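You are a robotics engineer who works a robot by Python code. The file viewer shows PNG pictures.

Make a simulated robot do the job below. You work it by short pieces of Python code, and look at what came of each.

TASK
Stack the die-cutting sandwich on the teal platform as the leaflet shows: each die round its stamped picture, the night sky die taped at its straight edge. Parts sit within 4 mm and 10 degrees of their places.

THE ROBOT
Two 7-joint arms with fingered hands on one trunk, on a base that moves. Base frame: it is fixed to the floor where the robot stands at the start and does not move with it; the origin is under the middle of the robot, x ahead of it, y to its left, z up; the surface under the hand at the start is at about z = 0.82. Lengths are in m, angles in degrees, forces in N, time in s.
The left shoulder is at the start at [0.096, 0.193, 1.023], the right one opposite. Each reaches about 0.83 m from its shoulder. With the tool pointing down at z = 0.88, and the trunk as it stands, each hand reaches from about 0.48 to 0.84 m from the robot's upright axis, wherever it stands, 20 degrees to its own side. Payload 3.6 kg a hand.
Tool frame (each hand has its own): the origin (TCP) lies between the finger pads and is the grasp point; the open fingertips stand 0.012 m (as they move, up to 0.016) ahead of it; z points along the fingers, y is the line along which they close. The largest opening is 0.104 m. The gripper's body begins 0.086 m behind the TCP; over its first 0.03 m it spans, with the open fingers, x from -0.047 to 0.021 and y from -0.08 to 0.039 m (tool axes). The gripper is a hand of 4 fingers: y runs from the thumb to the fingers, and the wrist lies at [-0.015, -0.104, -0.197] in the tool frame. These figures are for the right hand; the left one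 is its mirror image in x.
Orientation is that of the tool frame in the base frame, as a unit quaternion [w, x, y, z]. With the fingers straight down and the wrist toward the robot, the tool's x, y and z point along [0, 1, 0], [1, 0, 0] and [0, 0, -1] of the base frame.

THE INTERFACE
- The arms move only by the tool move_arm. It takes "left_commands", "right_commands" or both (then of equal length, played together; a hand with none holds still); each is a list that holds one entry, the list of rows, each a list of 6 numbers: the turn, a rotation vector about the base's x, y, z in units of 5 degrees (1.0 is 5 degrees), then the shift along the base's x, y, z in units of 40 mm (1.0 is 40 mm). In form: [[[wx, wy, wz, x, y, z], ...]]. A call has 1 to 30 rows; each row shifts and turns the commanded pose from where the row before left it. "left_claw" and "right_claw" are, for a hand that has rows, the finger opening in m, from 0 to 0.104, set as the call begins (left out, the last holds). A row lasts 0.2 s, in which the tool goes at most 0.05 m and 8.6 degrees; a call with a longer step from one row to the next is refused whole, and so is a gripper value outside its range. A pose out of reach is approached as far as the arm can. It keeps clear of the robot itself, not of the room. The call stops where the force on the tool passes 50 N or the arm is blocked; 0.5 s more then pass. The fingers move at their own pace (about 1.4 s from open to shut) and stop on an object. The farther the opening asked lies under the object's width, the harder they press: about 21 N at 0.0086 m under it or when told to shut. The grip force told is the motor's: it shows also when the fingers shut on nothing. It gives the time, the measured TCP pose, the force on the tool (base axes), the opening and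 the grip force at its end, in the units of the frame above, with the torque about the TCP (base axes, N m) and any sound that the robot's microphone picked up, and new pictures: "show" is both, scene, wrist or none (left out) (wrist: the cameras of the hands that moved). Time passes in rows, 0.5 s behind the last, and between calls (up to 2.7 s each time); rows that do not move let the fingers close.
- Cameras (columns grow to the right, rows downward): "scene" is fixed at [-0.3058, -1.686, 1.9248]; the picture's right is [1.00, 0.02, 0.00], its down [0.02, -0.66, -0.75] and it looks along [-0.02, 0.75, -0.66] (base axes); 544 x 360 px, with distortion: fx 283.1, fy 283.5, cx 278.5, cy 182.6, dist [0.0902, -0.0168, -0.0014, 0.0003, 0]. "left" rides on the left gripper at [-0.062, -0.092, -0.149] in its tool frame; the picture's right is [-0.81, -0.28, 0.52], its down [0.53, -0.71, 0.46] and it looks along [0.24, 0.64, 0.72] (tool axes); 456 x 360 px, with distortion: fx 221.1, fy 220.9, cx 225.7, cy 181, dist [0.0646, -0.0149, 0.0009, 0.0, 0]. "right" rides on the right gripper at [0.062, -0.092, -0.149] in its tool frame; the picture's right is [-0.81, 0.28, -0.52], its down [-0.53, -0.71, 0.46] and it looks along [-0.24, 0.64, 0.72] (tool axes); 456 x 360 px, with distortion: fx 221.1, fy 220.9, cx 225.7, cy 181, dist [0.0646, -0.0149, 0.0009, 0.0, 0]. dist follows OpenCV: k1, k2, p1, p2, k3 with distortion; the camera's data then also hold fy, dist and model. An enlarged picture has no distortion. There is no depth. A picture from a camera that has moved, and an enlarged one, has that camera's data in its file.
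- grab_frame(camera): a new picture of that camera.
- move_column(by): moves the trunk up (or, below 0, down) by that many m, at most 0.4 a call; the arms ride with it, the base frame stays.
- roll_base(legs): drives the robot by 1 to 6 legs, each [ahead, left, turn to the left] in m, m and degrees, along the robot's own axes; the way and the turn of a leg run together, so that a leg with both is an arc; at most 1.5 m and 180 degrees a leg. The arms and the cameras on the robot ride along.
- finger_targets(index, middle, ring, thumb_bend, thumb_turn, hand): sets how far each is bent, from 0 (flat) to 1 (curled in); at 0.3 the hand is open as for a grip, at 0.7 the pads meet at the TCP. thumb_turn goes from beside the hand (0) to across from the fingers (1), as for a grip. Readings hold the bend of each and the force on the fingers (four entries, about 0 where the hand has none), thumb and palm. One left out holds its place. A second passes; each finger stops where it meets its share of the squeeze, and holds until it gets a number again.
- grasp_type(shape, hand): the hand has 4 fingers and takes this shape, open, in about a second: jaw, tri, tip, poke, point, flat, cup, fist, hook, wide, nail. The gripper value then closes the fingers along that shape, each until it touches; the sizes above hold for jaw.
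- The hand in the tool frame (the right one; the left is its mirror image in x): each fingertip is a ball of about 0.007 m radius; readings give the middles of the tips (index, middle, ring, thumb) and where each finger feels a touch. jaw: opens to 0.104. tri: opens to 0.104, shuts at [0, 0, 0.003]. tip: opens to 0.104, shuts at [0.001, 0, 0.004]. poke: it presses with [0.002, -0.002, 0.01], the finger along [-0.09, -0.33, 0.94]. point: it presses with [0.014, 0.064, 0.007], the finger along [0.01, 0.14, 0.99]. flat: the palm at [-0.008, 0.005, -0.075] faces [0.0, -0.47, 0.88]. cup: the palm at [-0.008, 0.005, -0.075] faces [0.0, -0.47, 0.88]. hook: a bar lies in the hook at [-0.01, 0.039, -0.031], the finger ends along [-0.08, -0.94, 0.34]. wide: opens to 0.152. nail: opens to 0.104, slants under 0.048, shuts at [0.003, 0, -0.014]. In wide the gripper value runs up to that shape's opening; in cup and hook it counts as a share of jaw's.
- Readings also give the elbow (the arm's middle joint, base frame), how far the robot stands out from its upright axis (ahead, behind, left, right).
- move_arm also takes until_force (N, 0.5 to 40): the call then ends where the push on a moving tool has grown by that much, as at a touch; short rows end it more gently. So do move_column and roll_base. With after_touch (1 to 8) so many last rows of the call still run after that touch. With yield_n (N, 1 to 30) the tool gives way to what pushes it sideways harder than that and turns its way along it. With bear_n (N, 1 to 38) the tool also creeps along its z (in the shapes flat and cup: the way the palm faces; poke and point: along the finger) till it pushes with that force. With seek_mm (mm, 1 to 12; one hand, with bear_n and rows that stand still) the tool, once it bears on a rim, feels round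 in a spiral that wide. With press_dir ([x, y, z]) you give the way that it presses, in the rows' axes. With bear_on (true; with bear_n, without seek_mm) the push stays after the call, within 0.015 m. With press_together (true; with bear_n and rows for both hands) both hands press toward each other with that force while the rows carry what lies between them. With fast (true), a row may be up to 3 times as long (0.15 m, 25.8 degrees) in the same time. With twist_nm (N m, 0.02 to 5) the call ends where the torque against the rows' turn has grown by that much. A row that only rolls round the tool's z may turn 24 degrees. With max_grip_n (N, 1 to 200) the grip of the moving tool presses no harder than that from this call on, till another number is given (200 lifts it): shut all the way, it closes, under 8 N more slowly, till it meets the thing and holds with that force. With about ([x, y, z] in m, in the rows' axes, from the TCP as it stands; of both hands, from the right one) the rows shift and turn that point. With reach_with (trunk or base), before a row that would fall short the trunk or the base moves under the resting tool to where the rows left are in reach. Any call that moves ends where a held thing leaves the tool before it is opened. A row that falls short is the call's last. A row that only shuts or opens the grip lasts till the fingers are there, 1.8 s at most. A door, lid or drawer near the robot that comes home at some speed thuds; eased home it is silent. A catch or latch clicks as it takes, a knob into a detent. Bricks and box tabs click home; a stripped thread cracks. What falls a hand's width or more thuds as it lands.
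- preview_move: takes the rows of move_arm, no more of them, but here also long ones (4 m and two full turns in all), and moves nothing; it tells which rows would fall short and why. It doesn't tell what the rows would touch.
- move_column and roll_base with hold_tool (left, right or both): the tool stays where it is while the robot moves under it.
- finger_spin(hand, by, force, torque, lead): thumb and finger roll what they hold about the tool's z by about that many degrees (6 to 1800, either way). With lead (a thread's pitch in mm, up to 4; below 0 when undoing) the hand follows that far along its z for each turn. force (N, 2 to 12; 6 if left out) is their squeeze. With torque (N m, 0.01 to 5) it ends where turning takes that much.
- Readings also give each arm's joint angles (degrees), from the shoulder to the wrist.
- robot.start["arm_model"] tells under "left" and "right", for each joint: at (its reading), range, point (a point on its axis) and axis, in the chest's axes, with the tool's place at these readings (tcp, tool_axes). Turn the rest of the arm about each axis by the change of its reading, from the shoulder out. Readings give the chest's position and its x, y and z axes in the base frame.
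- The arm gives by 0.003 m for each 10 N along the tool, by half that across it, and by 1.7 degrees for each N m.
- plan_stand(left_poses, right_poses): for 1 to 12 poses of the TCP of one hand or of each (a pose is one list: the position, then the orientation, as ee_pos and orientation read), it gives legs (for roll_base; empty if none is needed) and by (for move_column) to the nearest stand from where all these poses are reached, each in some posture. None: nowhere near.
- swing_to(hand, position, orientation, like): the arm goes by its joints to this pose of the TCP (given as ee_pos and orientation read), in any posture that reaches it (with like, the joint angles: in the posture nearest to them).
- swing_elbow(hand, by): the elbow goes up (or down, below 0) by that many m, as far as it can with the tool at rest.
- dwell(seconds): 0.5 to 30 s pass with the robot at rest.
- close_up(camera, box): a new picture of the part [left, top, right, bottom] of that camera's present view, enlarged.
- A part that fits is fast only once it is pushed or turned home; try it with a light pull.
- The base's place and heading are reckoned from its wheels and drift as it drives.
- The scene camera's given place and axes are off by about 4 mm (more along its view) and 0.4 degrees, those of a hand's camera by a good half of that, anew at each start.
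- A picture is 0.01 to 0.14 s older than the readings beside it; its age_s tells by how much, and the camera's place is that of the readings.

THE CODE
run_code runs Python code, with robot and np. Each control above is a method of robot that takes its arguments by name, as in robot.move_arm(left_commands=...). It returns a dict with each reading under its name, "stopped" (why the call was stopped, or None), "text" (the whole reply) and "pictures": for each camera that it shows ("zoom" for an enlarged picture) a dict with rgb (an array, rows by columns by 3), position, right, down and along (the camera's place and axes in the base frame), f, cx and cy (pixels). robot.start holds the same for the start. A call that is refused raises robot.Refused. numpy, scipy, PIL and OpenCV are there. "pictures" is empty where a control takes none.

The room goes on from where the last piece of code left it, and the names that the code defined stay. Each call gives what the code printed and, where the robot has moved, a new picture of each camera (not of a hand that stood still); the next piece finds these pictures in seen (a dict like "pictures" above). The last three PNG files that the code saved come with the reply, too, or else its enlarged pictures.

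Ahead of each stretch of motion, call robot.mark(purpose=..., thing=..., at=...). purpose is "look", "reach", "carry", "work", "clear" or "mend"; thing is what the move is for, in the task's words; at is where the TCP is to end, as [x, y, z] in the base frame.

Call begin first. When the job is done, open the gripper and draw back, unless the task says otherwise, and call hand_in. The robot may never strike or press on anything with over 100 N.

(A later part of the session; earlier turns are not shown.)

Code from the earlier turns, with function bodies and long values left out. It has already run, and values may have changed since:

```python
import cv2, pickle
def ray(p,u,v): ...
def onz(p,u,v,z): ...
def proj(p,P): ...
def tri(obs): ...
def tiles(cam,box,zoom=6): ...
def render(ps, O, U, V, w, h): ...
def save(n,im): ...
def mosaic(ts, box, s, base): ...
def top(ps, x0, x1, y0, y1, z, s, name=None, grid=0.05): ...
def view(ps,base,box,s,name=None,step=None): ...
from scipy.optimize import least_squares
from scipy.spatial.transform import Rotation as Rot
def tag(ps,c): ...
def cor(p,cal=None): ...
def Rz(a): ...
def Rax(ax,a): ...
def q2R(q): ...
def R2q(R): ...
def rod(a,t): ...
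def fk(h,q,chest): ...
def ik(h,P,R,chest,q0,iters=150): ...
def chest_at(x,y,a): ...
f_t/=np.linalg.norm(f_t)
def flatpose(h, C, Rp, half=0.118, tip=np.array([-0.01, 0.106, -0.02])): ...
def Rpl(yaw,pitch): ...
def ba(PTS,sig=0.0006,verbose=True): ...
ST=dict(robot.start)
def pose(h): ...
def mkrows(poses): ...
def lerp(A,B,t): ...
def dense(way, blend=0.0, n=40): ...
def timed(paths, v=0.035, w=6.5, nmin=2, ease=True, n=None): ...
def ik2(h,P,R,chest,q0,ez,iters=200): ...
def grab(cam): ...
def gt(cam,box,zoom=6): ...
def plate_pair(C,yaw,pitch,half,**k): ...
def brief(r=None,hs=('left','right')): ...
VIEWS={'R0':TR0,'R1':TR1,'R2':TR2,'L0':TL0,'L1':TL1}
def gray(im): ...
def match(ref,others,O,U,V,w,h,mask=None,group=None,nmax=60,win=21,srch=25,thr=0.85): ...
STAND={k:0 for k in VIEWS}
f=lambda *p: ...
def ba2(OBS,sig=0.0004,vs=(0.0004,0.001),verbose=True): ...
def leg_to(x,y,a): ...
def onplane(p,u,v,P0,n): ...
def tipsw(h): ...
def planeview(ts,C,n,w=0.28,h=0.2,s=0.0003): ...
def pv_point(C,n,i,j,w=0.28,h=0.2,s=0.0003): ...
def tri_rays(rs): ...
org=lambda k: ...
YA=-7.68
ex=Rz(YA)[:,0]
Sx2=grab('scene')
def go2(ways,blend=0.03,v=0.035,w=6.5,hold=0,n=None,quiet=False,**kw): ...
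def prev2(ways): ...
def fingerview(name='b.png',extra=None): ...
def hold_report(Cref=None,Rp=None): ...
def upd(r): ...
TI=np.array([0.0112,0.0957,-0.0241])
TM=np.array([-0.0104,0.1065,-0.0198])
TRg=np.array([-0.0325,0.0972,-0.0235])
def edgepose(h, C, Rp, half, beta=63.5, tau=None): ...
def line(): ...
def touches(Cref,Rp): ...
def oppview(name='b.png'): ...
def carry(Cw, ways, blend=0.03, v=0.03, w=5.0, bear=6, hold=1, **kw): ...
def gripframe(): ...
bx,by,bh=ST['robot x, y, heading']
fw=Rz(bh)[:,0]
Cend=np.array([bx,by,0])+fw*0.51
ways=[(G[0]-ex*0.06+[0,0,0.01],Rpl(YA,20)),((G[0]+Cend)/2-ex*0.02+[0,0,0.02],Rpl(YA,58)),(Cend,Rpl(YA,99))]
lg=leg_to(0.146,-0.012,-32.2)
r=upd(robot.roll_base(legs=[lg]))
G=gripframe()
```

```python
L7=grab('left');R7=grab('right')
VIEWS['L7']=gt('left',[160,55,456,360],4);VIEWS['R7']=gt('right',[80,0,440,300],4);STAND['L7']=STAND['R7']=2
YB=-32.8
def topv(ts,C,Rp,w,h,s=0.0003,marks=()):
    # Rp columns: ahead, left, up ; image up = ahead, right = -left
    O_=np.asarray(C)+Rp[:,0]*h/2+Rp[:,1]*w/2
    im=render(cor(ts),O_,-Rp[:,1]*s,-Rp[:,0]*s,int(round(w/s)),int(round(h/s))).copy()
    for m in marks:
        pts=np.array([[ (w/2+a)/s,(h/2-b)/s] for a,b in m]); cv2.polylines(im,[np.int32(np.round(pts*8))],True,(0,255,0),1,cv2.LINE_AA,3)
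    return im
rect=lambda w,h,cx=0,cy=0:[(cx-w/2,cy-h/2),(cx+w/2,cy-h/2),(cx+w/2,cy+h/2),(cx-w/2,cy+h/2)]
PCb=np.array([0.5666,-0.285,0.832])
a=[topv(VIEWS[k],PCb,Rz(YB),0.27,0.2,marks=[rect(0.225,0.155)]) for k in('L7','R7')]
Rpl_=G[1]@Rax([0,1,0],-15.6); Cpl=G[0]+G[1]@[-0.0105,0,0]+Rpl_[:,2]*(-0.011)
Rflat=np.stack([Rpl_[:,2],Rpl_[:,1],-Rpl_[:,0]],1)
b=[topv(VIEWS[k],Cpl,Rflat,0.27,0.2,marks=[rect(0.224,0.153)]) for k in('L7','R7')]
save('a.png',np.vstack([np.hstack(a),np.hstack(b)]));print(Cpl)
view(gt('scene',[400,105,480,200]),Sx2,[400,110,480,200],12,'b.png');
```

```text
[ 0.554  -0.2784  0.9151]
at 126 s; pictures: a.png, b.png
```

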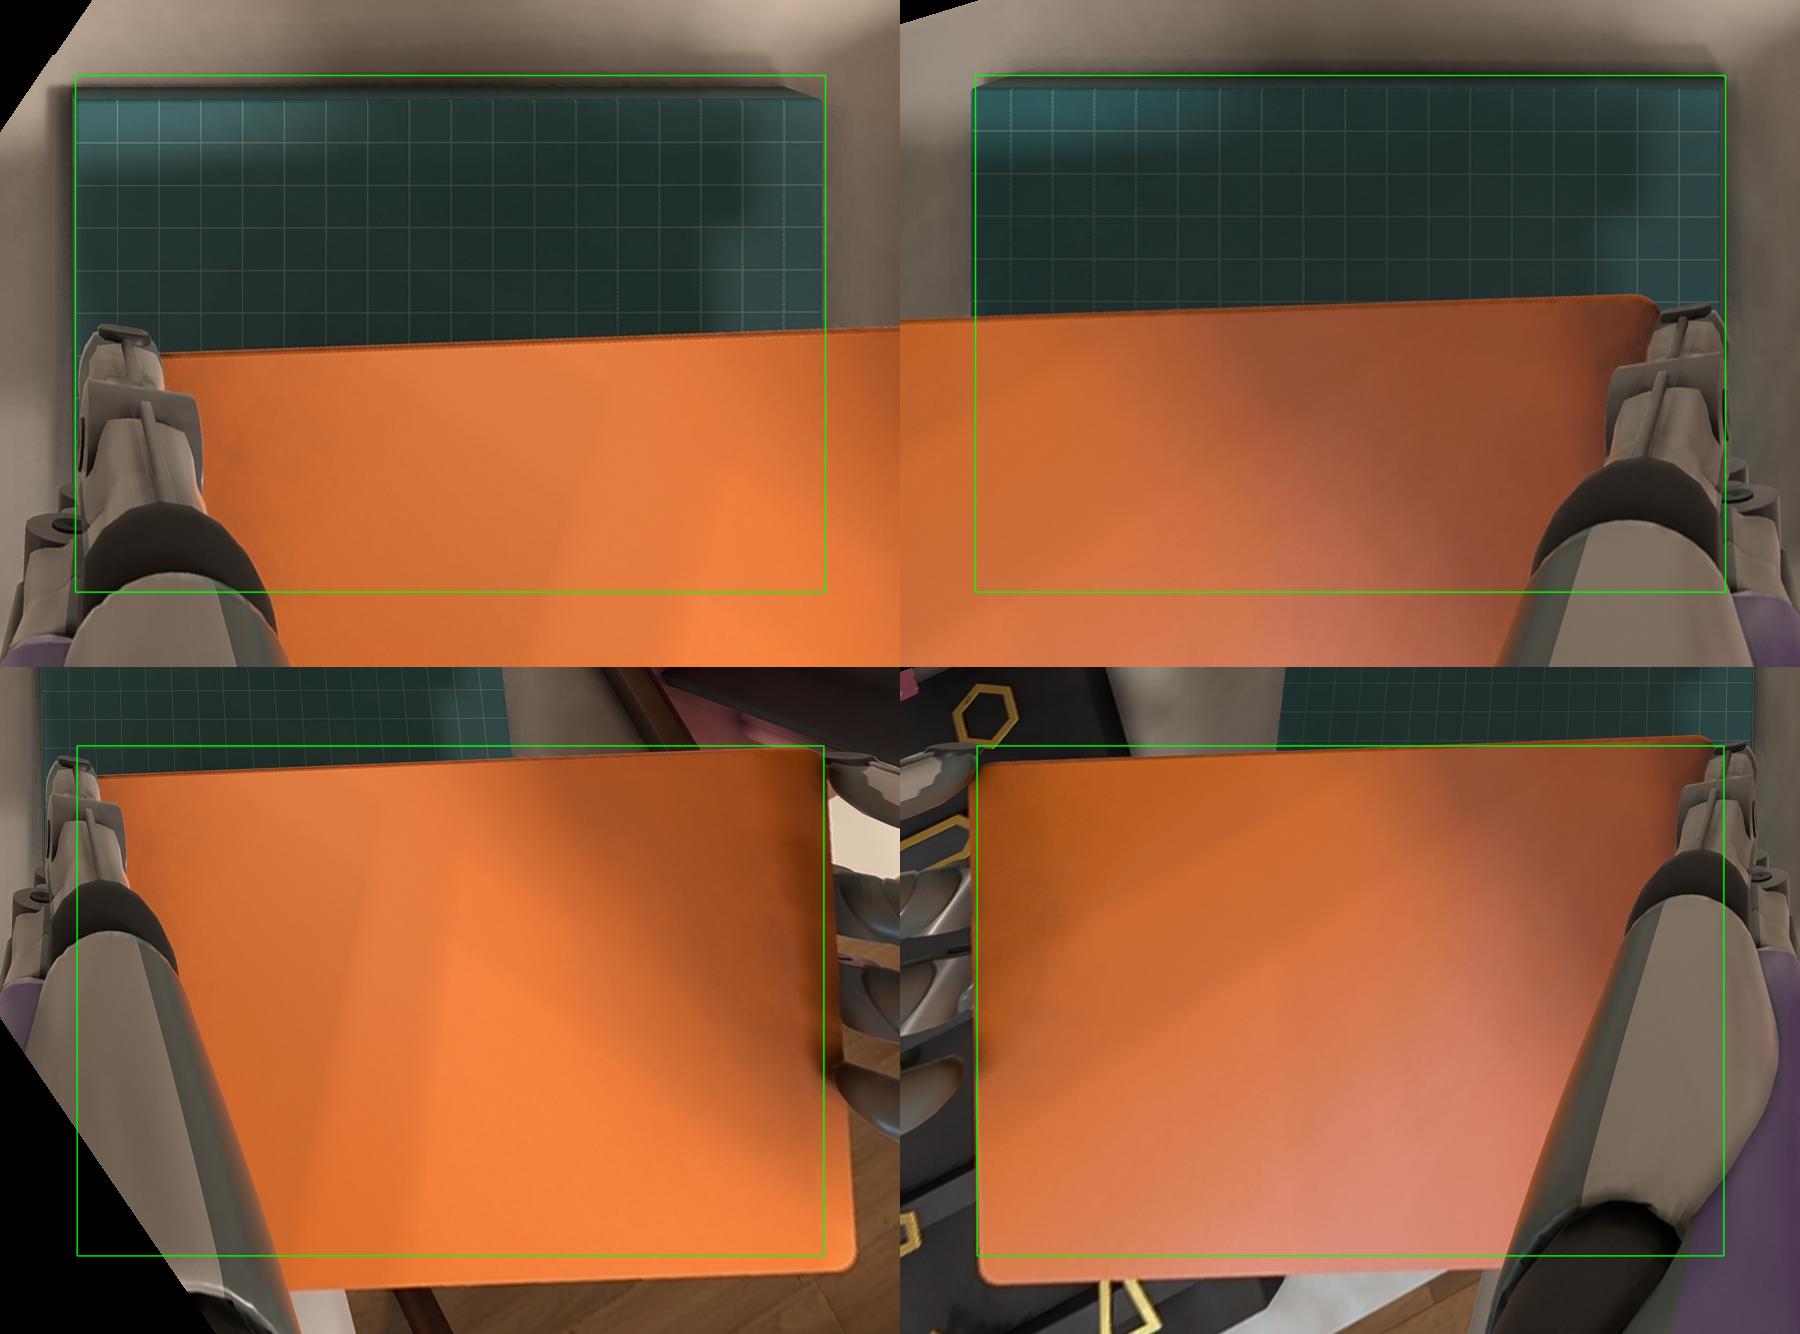

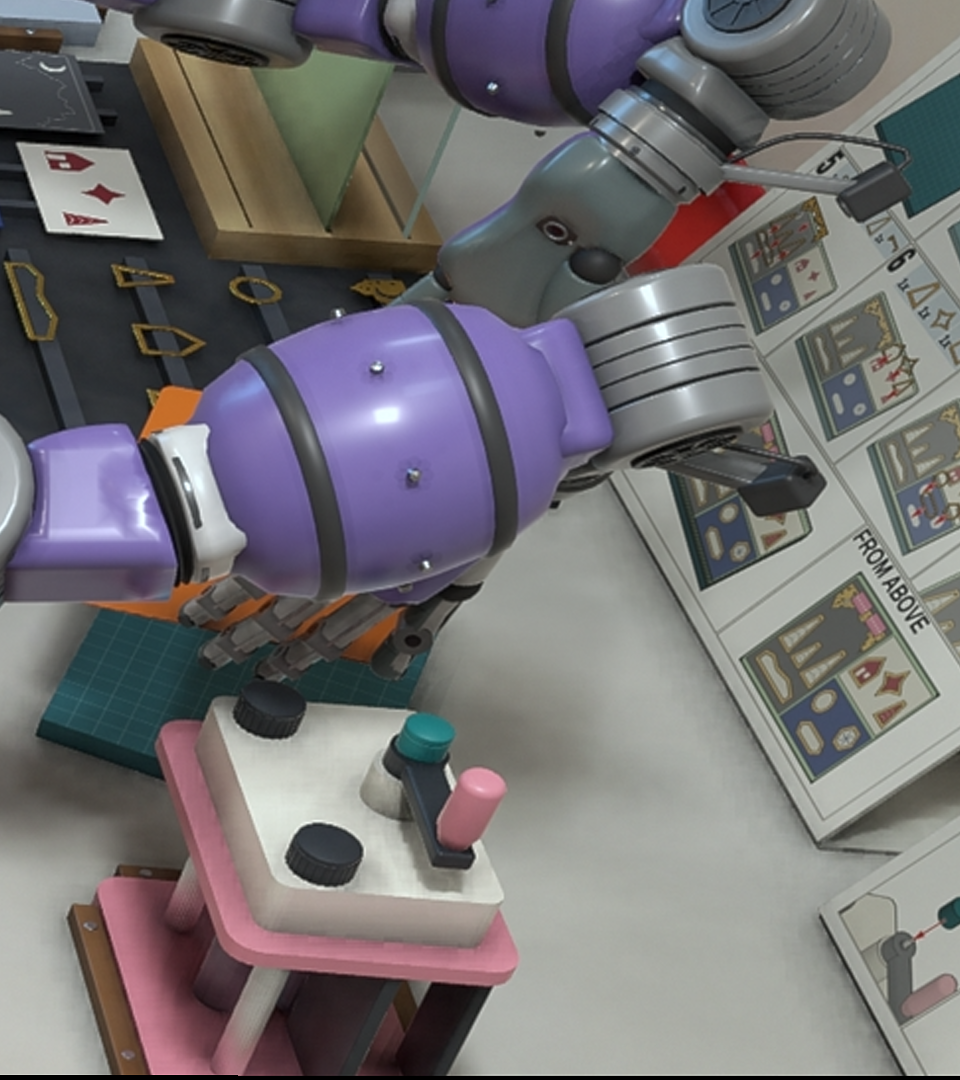

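```python
def tv_point(C,Rp,w,h,i,j,s=0.0003): return np.asarray(C)+Rp[:,0]*(h/2-j*s)+Rp[:,1]*(w/2-i*s)
def fit_rect(obs,C0,R0,L,W,fixW=False):
    # obs: (origin, point on ray, edge) edge in far/near/left/right ; R0 columns ahead,left,up
    def res(x):
        R=R0@Rot.from_rotvec(x[3:6]).as_matrix();C=C0+R0@x[:3];w=W if fixW else x[6];r=[]
        for o,P,e in obs:
            d=P-o;q=(o+d*((C-o)@R[:,2])/(d@R[:,2])-C)@R
            r.append({'far':q[0]-w/2,'near':q[0]+w/2,'left':q[1]-L/2,'right':q[1]+L/2}[e])
        return np.r_[r,1e-3*(x[6]-W)]
    s=least_squares(res,np.r_[np.zeros(6),W],x_scale=0.001)
    return C0+R0@s.x[:3],R0@Rot.from_rotvec(s.x[3:6]).as_matrix(),s.x[6],s.fun*1000
ob=[]
for k,di,dj,pp in[('L7',0,-5,{'far':[(100,776),(450,762),(800,748)],'right':[(826,800),(857,1250)],'near':[(300,1288),(840,1271)]}),('R7',900,5,{'far':[(1000,764),(1350,750),(1690,737)],'left':[(968,800),(980,1265)],'near':[(1000,1284),(1500,1267)]})]:
    for e,l in pp.items():
        for i,j in l: ob.append((org(k),tv_point(Cpl,Rflat,0.27,0.2,i-di,j-667+dj),e))
Cf,Rf,Wf,e=fit_rect(ob,Cpl,Rflat,0.224,0.153);print(Cf,Rot.from_matrix(Rf).as_euler('ZYX',degrees=True),Wf,e)
TLd=gt('left',[310,220,456,360],4)
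a=[topv(T,[0.52,-0.47,0.929],Rz(0),0.2,0.26,0.0003) for T in(VIEWS['R7'],TLd)]
save('a.png',np.hstack(a))
```

```text
[ 0.5518 -0.2776  0.9166] [-30.235   -5.8681  -0.74  ] 0.1520273731953219 [-0.2219 -0.2325 -0.243   0.1014 -0.0836 -0.0064 -0.0167  0.3702  0.2902  0.037   0.0567 -0.0745 -0.1054  0.1285 -0.001 ]
at 126 s; pictures: a.png
```

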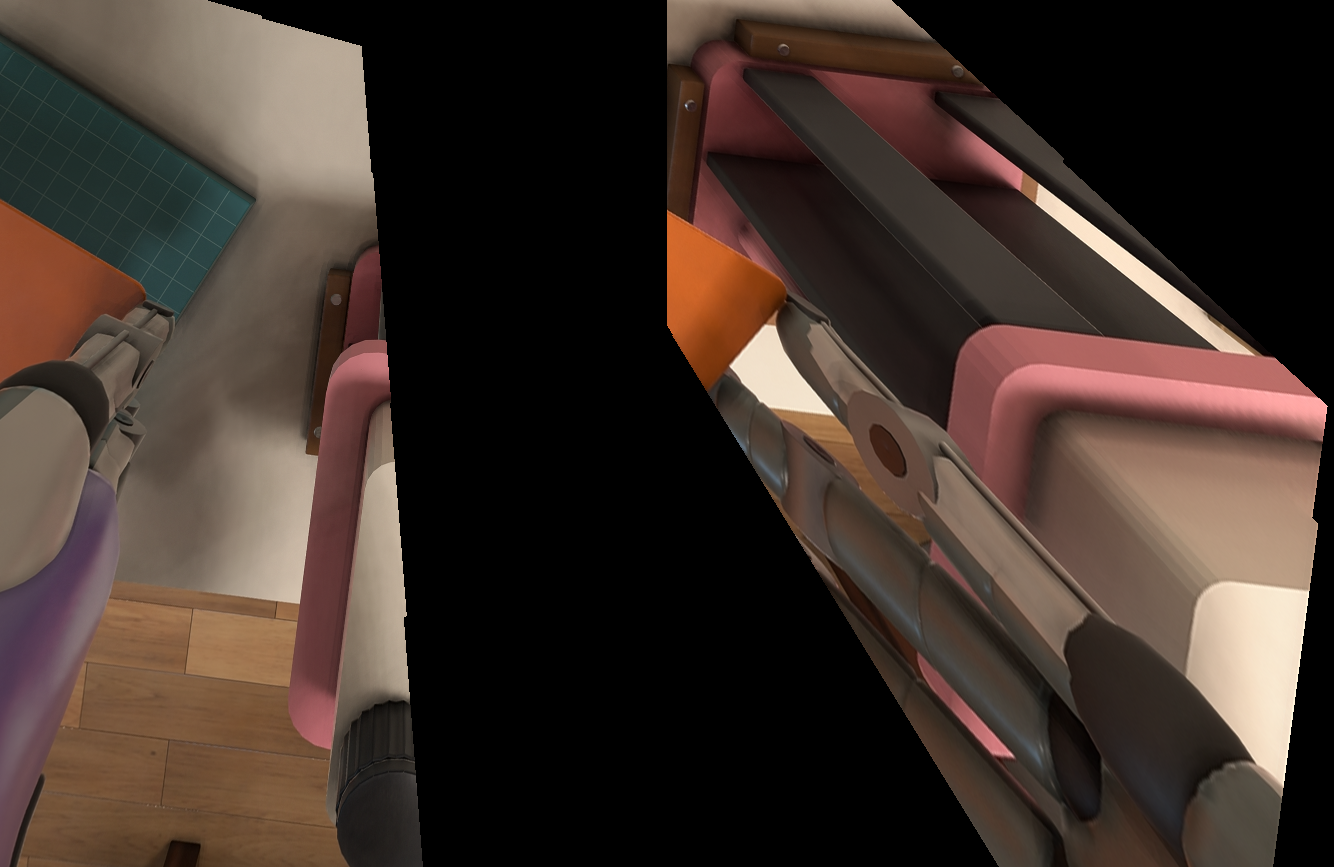

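```python
vB=Rz(YB)[:,0];uB=Rz(YB)[:,1]
PCt=PCb+vB*(-0.0054)+uB*0.00075;print(PCt)
tgt=PCt.copy();tgt[2]=0.864
robot.mark(purpose='carry',thing='orange plate',at=(pose('left')[0]+tgt-Cf).tolist())
r=carry((Cf,Rf),[(tgt+[0,0,0.02],Rz(YB)),(tgt,Rz(YB))],blend=0.01,v=0.01,w=2)
G=gripframe();touches(PCt,Rz(YB));print(G[0],Rot.from_matrix(G[1]@Rax([0,1,0],-90)).as_euler('ZYX',degrees=True),G[2]);brief()
VIEWS['L8']=gt('left',[160,55,420,330],4);VIEWS['R8']=gt('right',[60,0,440,300],4);STAND['L8']=STAND['R8']=2
a=[topv(VIEWS[k],PCt,Rz(YB),0.27,0.2,marks=[rect(0.225,0.155)]) for k in('L8','R8')]
b=[topv(VIEWS[k],tgt,Rz(YB),0.27,0.2,marks=[rect(0.224,0.153)]) for k in('L8','R8')]
save('a.png',np.vstack([np.hstack(a),np.hstack(b)]))
```

```text
[ 0.5625 -0.2814  0.832 ]
rows 9
128.3 | l y-273.3 F[2.8, 4.3, -1.3] i(-12.2,96.2,-25.0) 3.5N m(10.3,105.7,-20.7) 2.1N r0.0 | r y-352.1 F[-2.5, -4.1, -0.2] i(11.7,94.9,-22.8) 1.0N m(-10.0,104.6,-18.9) 3.2N r0.7 
left tips [[28.0, 112.9, 17.6], [3.5, 114.3, 21.1], [-10.2, 113.4, 41.8]] touch [[36.5, 112.9, 32.2], [7.8, 112.8, 31.8], None, [74.3, 113.0, 32.8]]
right tips [[18.9, -111.6, 16.6], [-5.0, -111.4, 19.5], [-19.7, -111.7, 39.7]] touch [[27.0, -111.1, 31.1], [3.7, -111.7, 32.8], [-19.6, -111.2, 33.3], [70.1, -112.4, 30.9]]
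[ 0.5717 -0.2876  0.8525] [-35.177   14.7831   0.4375] 0.11302893474996745
left pos [0.6338, -0.2733, 0.9184] F [2.8, 4.3, -1.3] open 0.0958 grip 0.1 ff [3.5, 2.1, 0.0, 0.0, 0.6, 0.0] 
   q [106.1, 16.6, -56.5, 45.1, 97.9, -115.4, 129.0] elbow [0.5924, -0.0003, 1.0513]
right pos [0.579, -0.3521, 0.918] F [-2.5, -4.1, -0.2] open 0.0001 grip 0.0 ff [1.0, 3.2, 0.7, 0.1, 1.5, 0.0] 
   q [100.7, 19.0, -49.4, 54.9, 96.1, -113.3, 138.9] elbow [0.2932, -0.4418, 1.0283]
clock 128.3 base [0.1365, -0.0131, -32.6] chest [0.1853, -0.0461, 1.1274]
at 128 s; pictures: scene, right, left, a.png
```

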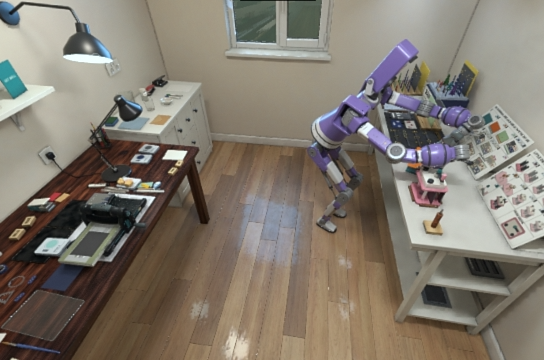

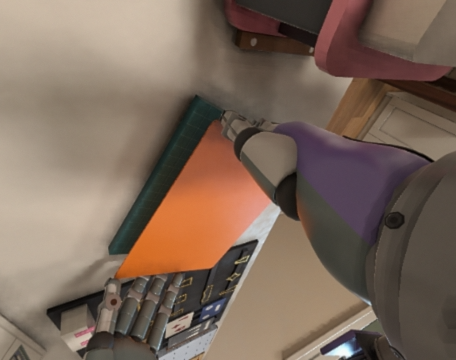

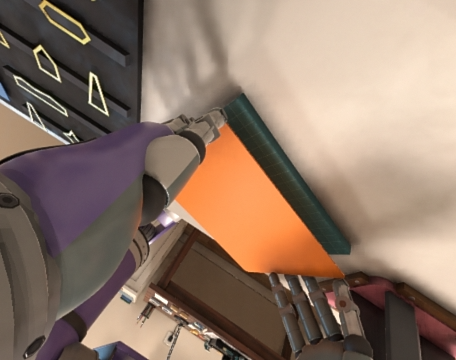

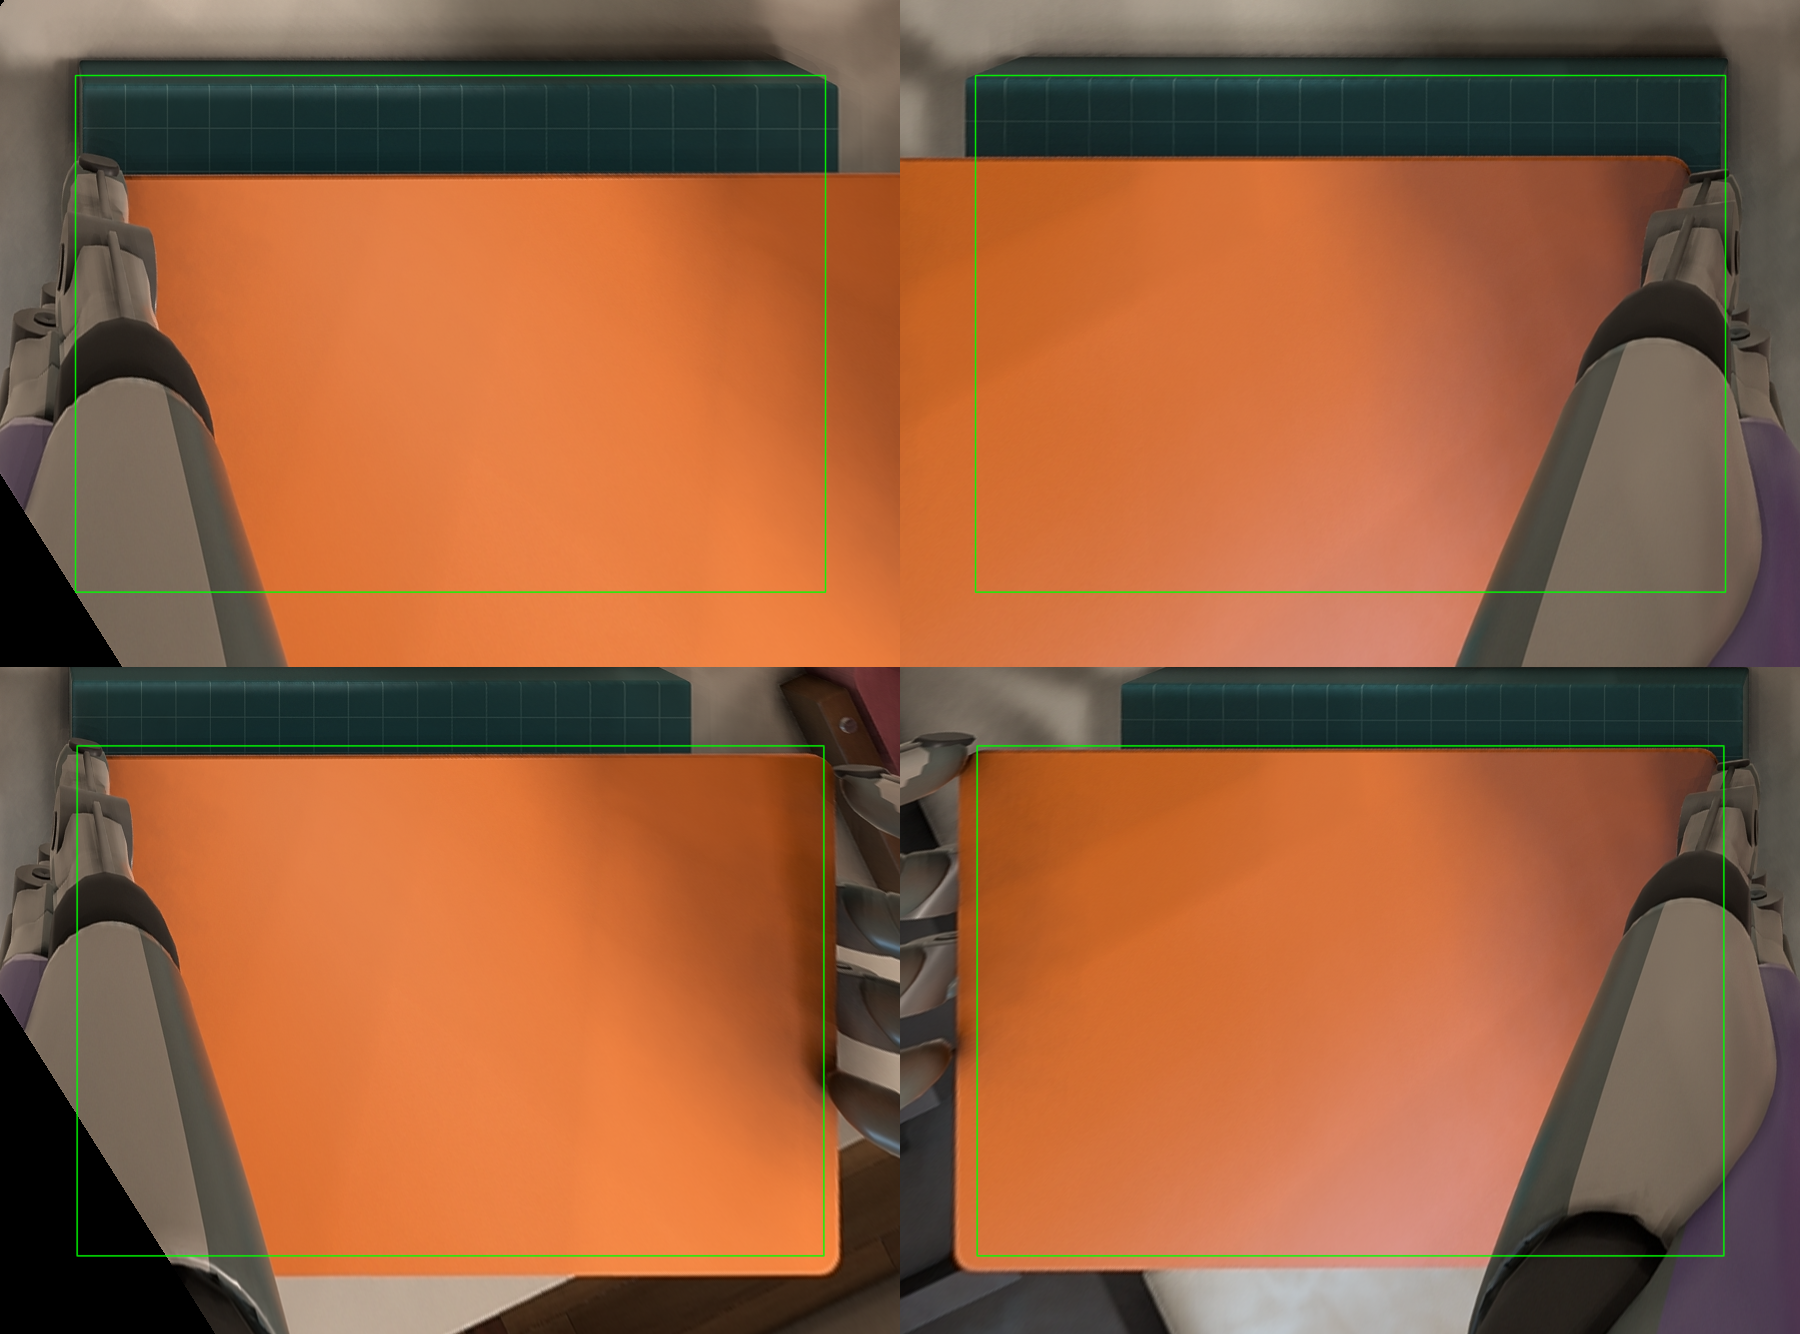

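```python
def spread_pose(h,base,out,down,dbeta,u,shift=np.zeros(3)):
    s=1 if h=='left' else -1; P,R=base; tip=(TI+TM)/2*[-s,1,1]; T=P+R@tip
    R2=R@Rax([1,0,0],dbeta)   # positive: finger direction turns toward tool z
    if ((R2@f_t)-(R@f_t))@(u*s)*dbeta<0: R2=R@Rax([1,0,0],-dbeta)
    return T+u*s*out-np.array([0,0,down])+shift-R2@tip,R2
def play(seqs,**kw):
    args={h+'_commands':[mkrows(s)] for h,s in seqs.items()}
    r=upd(robot.move_arm(**args,**kw))
    if r['stopped']: print('STOPPED',r['stopped'])
    for k in r:
        if 'short' in k or 'sound' in k: print(k,r[k])
    return r
prof=[(0,0),(0,.004),(0,.008),(.002,.009),(.004,.009),(.006,.010),(.0075,.0112),(.009,.013),(.0105,.014),(.012,.014),(.014,.014),(.014,.014)]
base={h:pose(h) for h in('left','right')}
seqs={h:[spread_pose(h,base[h],o,d,o/0.014*4.0,uB,-uB*0.0008*min(1,d/0.008)) for o,d in prof] for h in base}
for h in base: print(h,(seqs[h][-1][0]+seqs[h][-1][1]@[-0.015*(1 if h=='right' else -1),-0.104,-0.197]-(base[h][0]+base[h][1]@[-0.015*(1 if h=='right' else -1),-0.104,-0.197]))@Rz(YB))
robot.mark(purpose='carry',thing='orange plate',at=seqs['left'][-1][0].tolist())
r=play(seqs);line();touches(PCt,Rz(YB));print([l for l in r['text'].split('\n') if 'sound' in l or 'heard' in l])
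VIEWS['L9']=gt('left',[160,55,420,330],4);VIEWS['R9']=gt('right',[60,0,440,300],4);STAND['L9']=STAND['R9']=2
a=[topv(VIEWS[k],PCt+[0,0,0.003],Rz(YB),0.27,0.2,marks=[rect(0.225,0.155)]) for k in('L9','R9')]
save('a.png',np.hstack(a))
```

```text
left [ 0.0013 -0.0053 -0.0109]
right [ 0.0029  0.0035 -0.0107]
131.0 | l y-267.1 F[-0.2, -0.1, -0.1] i(-12.4,96.0,-24.0) 0.1N m(11.1,105.8,-19.4) 0.1N r0.0 | r y-356.9 F[-1.1, -0.9, 0.2] i(11.7,96.4,-25.0) 0.1N m(-10.5,106.3,-20.2) 0.1N r0.1 
left tips [[29.2, 122.5, 2.9], [3.7, 124.6, 6.6], [-9.0, 124.3, 27.4]] touch []
right tips [[17.9, -125.5, 1.3], [-6.7, -125.0, 4.2], [-20.3, -123.3, 23.9]] touch []
[]
at 131 s; pictures: scene, right, left, a.png
```

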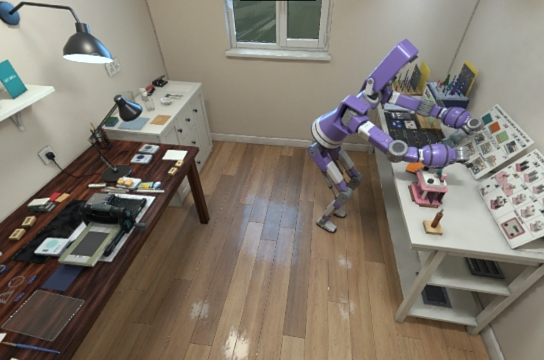

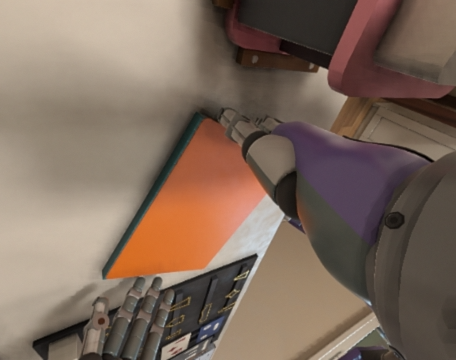

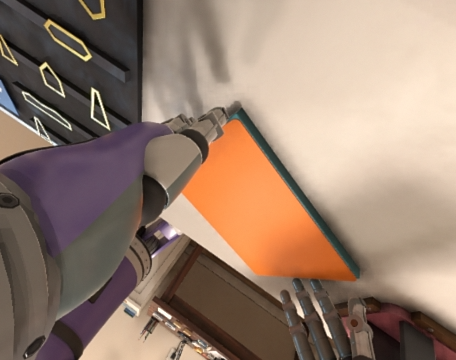

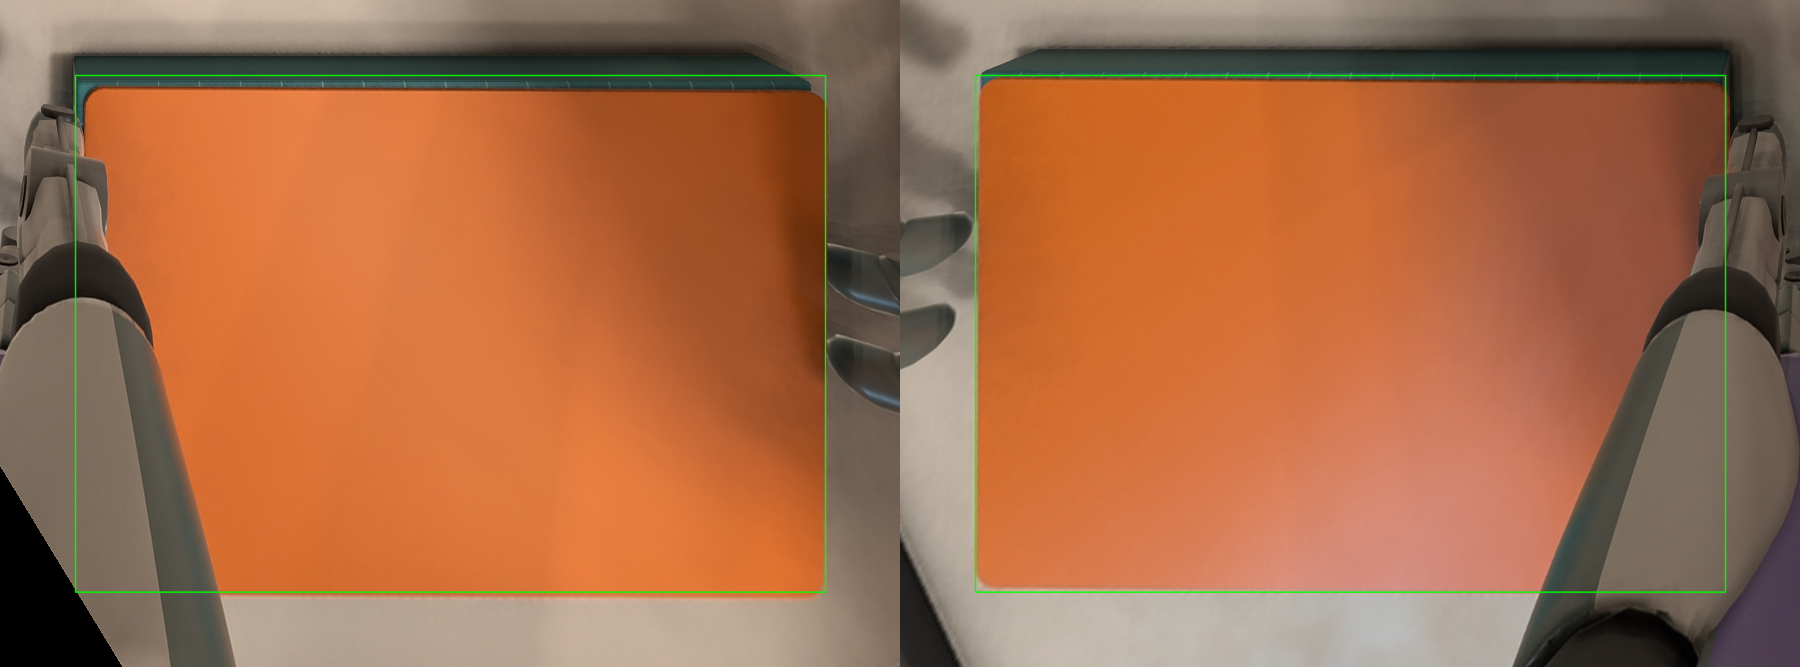

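```python
CMD={h:pose(h) for h in('left','right')}
robot.mark(purpose='work',thing='orange plate',at=(CMD['right'][0]+uB*0.0055).tolist())
r=go2([{'right':(CMD['right'][0]+uB*0.0055,CMD['right'][1])}],v=0.003);line();touches(PCt,Rz(YB))
a=[topv(gt('left',[160,55,420,330],4),PCt+[0,0,0.003],Rz(YB),0.27,0.2),topv(gt('right',[60,60,300,300],4),PCt+[0,0,0.003],Rz(YB),0.27,0.2)]
save('a.png',np.hstack(a))
```

```text
right rows 4 err mm [ 0.1 -0.9 -0.7] deg [0. 0. 0.]
132.3 | l y-267.0 F[0.5, 0.0, 0.1] i(-12.4,96.8,-24.0) 0.0N m(11.1,105.8,-19.4) 0.0N r0.0 | r y-353.2 F[0.0, -0.1, 0.0] i(11.7,96.4,-25.0) 0.3N m(-10.5,106.3,-20.2) 0.3N r0.0 
left tips [[29.0, 123.1, 2.3], [3.8, 124.8, 6.5], [-8.8, 124.5, 27.3]] touch []
right tips [[18.5, -120.7, 0.6], [-6.1, -120.2, 3.5], [-19.7, -118.5, 23.2]] touch []
at 132 s; pictures: scene, right, left, a.png
```

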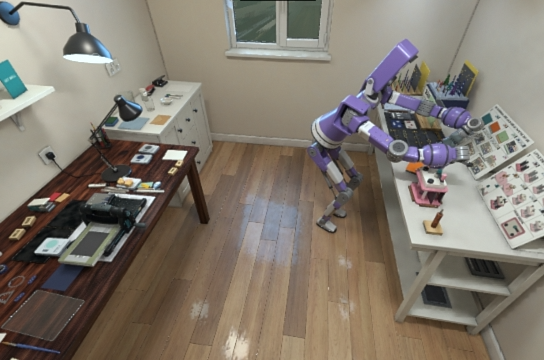

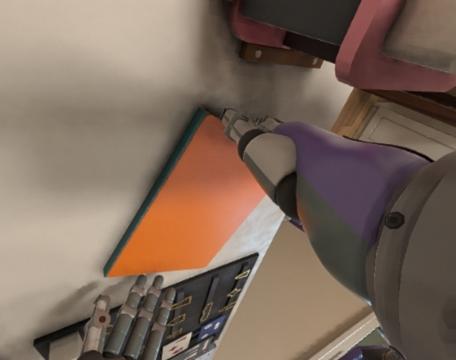

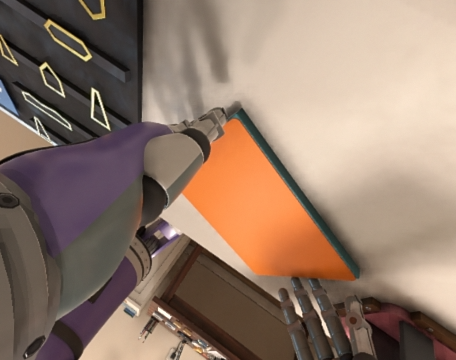

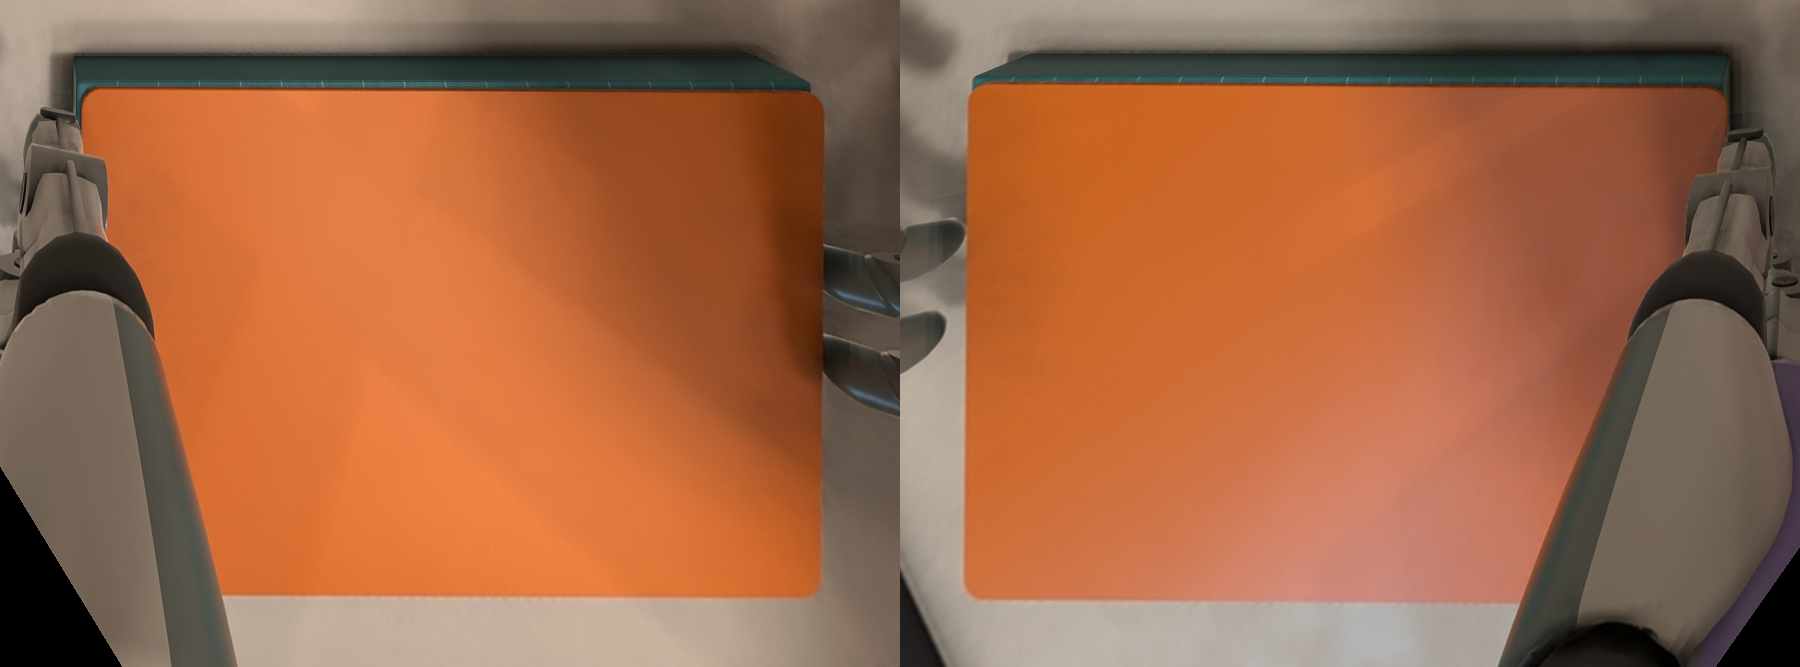

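```python
TAU=33
def relC(a,l,z):
    bx,by,bh=ST['robot x, y, heading']; return np.array([bx,by,0])+Rz(bh)@[a,l,0]+[0,0,z]
bh=ST['robot x, y, heading'][2]
up={'left':(CMD['left'][0]+[0,0,0.07],CMD['left'][1]),'right':(CMD['right'][0]+[0,0,0.07]-uB*0.002,CMD['right'][1])}
ways=[up,plate_pair(relC(0.55,0,0.97),bh,50,0.135),plate_pair(relC(0.60,0,0.99),bh,12,0.137)]
prev2(ways)
robot.mark(purpose='clear',thing='orange plate',at=ways[-1]['left'][0].tolist())
r=go2(ways,blend=0.035,v=0.035,w=7);brief()
TB=gt('left',[130,130,456,360],4)
```

```text
every row is in reach
left rows 15 err mm [-0.1  0.1 -1.2] deg [ 0.14  0.08 -0.2 ]
right rows 15 err mm [0.5 1.4 0.2] deg [-0.39  0.06  0.13]
left pos [0.6316, -0.244, 1.0458] F [0.4, 0.7, -0.4] open 0.0 grip 0.0 ff [0.1, 0.1, 0.0, 0.1, 0.1, 0.0] 
   q [105.7, 57.5, -61.4, 124.5, 66.0, -63.0, 146.2] elbow [0.5943, 0.2173, 1.0785]
right pos [0.5544, -0.3644, 1.0472] F [-0.3, 0.5, -0.4] open 0.096 grip 0.1 ff [0.0, 0.1, 0.1, 0.0, 0.1, 0.1] 
   q [103.8, 55.9, -58.8, 125.0, 64.6, -65.3, 146.5] elbow [0.1251, -0.5292, 1.0703]
clock 135.8 base [0.1365, -0.0131, -32.6] chest [0.1847, -0.0481, 1.128]
at 136 s; pictures: scene, right, left, 856_zoom.png, 857_zoom.png, 858_zoom.png
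```

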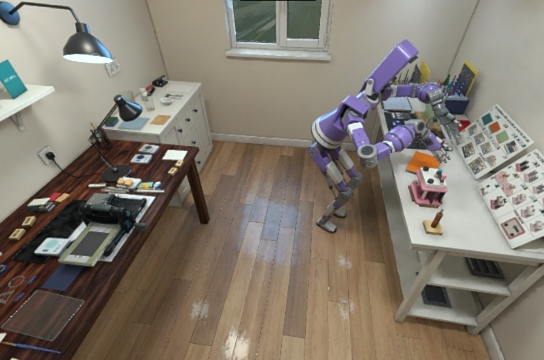

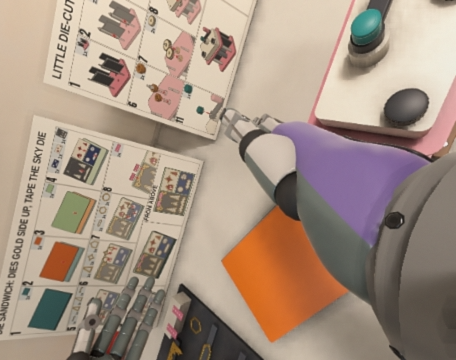

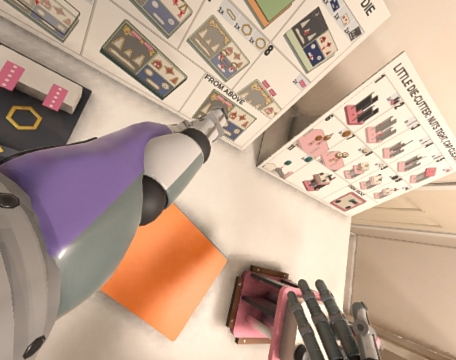

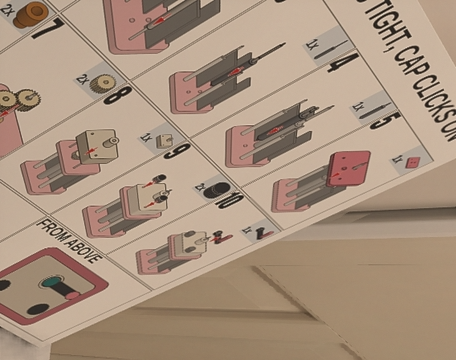

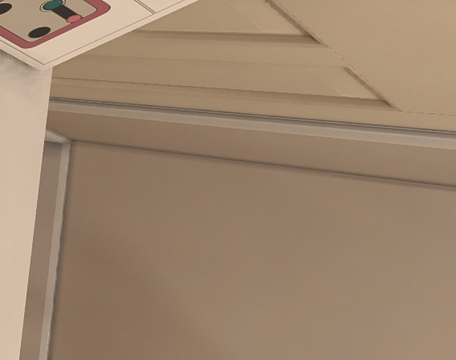

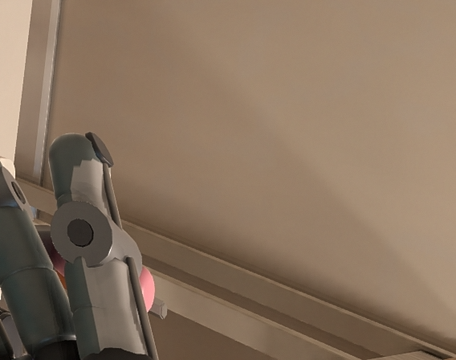

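```python
robot.mark(purpose='reach',thing='green plate',at=[0.69,0.29,0.96])
def drive(x,y,a):
    b0=ST['robot x, y, heading']; P0={h:pose(h) for h in CMD}
    r=upd(robot.roll_base(legs=[leg_to(x,y,a)])); print('stopped',r['stopped'],ST['robot x, y, heading'],ST['clock'])
    for h in CMD: CMD[h]=pose(h)
    return r
r=drive(0.04,0.305,-7.7)
VIEWS['L10']=gt('left',[150,60,400,330],4);VIEWS['R10']=gt('right',[60,60,310,330],4);STAND['L10']=STAND['R10']=3
Cg=np.array([0.766,0.2236,0.915])
save('b.png',np.hstack([planeview(VIEWS[k],Cg,ex,h=0.2,s=0.0003) for k in('L10','R10')]))
```

```text
stopped None [0.0322, 0.2977, -7.5] 138.8
at 139 s; pictures: scene, right, left, b.png
```

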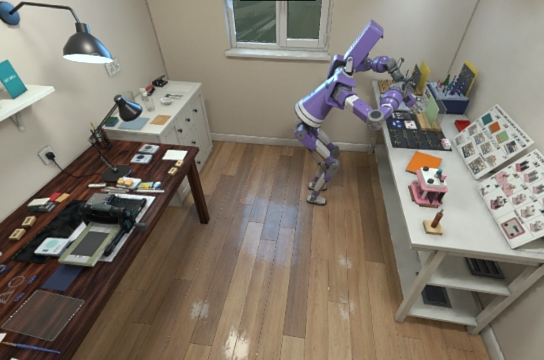

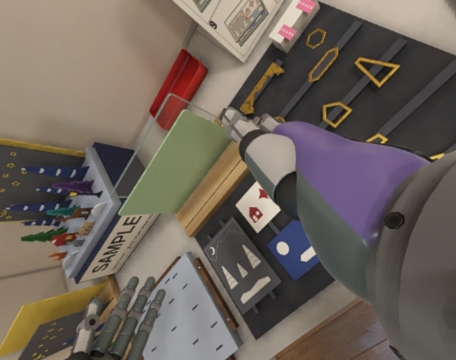

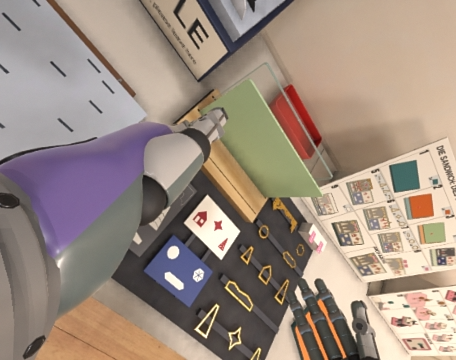

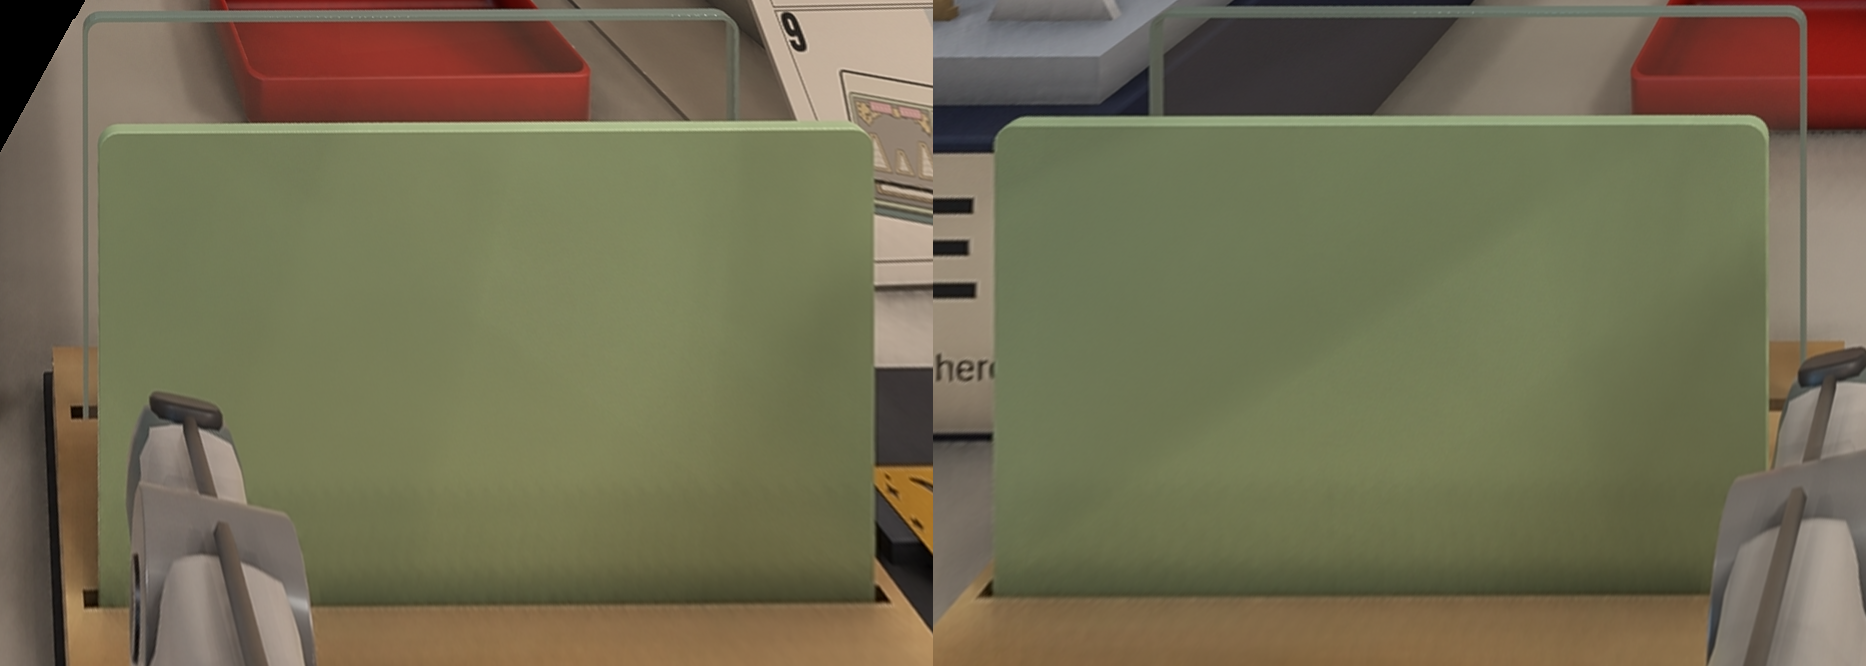

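```python
def tri2(Cp,a,b,ka,kb): return tri_rays([(org(ka),pv_point(Cp,ex,*a)),(org(kb),pv_point(Cp,ex,*b))])
TLc=tri2(Cg,(98,134),(62,126),'L10','R10');TRc_=tri2(Cg,(874,132),(833,125),'L10','R10');SLc=tri2(Cg,(98,607),(61,597),'L10','R10')
print(TLc,TRc_,SLc,np.linalg.norm(TLc[0]-TRc_[0]))
d=TLc[0]-TRc_[0];YA2=float(np.degrees(np.arctan2(d[1],d[0]))-90);print(YA2)
top_c=(TLc[0]+TRc_[0])/2
ex2=Rz(YA2)[:,0]
CG=top_c+ex2*(0.0015+0.0105);CG[2]=top_c[2]-0.071;print(CG)
pp=plate_pair(CG,YA2,0,0.118)
TT=np.array([0.0408,0.0574,-0.0466])
for h,s_ in(('left',-1),('right',1)): print(h,((pp[h][1]@(np.array([TI,TM,TRg,TT])*[s_,1,1]).T).T+pp[h][0]-top_c)@Rz(YA2))
ways=[plate_pair(CG-ex2*0.035+[0,0,0.008],YA2,0,0.135),plate_pair(CG-ex2*0.002,YA2,0,0.133),plate_pair(CG,YA2,0,0.1215)]
prev2(ways);
```

```text
(array([0.7723, 0.3354, 0.9836]), array([0.9, 0.9])) (array([0.7421, 0.1134, 0.9842]), array([0.7, 0.7])) (array([0.772 , 0.3355, 0.8473]), array([0.8, 0.8])) 0.22403078803009602
-7.742771383707506
[0.7691 0.2228 0.9129]
left [[ 0.012   0.1175 -0.0588]
 [ 0.01    0.1185 -0.0832]
 [-0.0105  0.1176 -0.0963]
 [-0.009   0.1206 -0.0098]]
right [[ 0.012  -0.1175 -0.0588]
 [ 0.01   -0.1185 -0.0832]
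 [-0.0105 -0.1176 -0.0963]
 [-0.009  -0.1206 -0.0098]]
every row is in reach
at 139 s; pictures: scene
```

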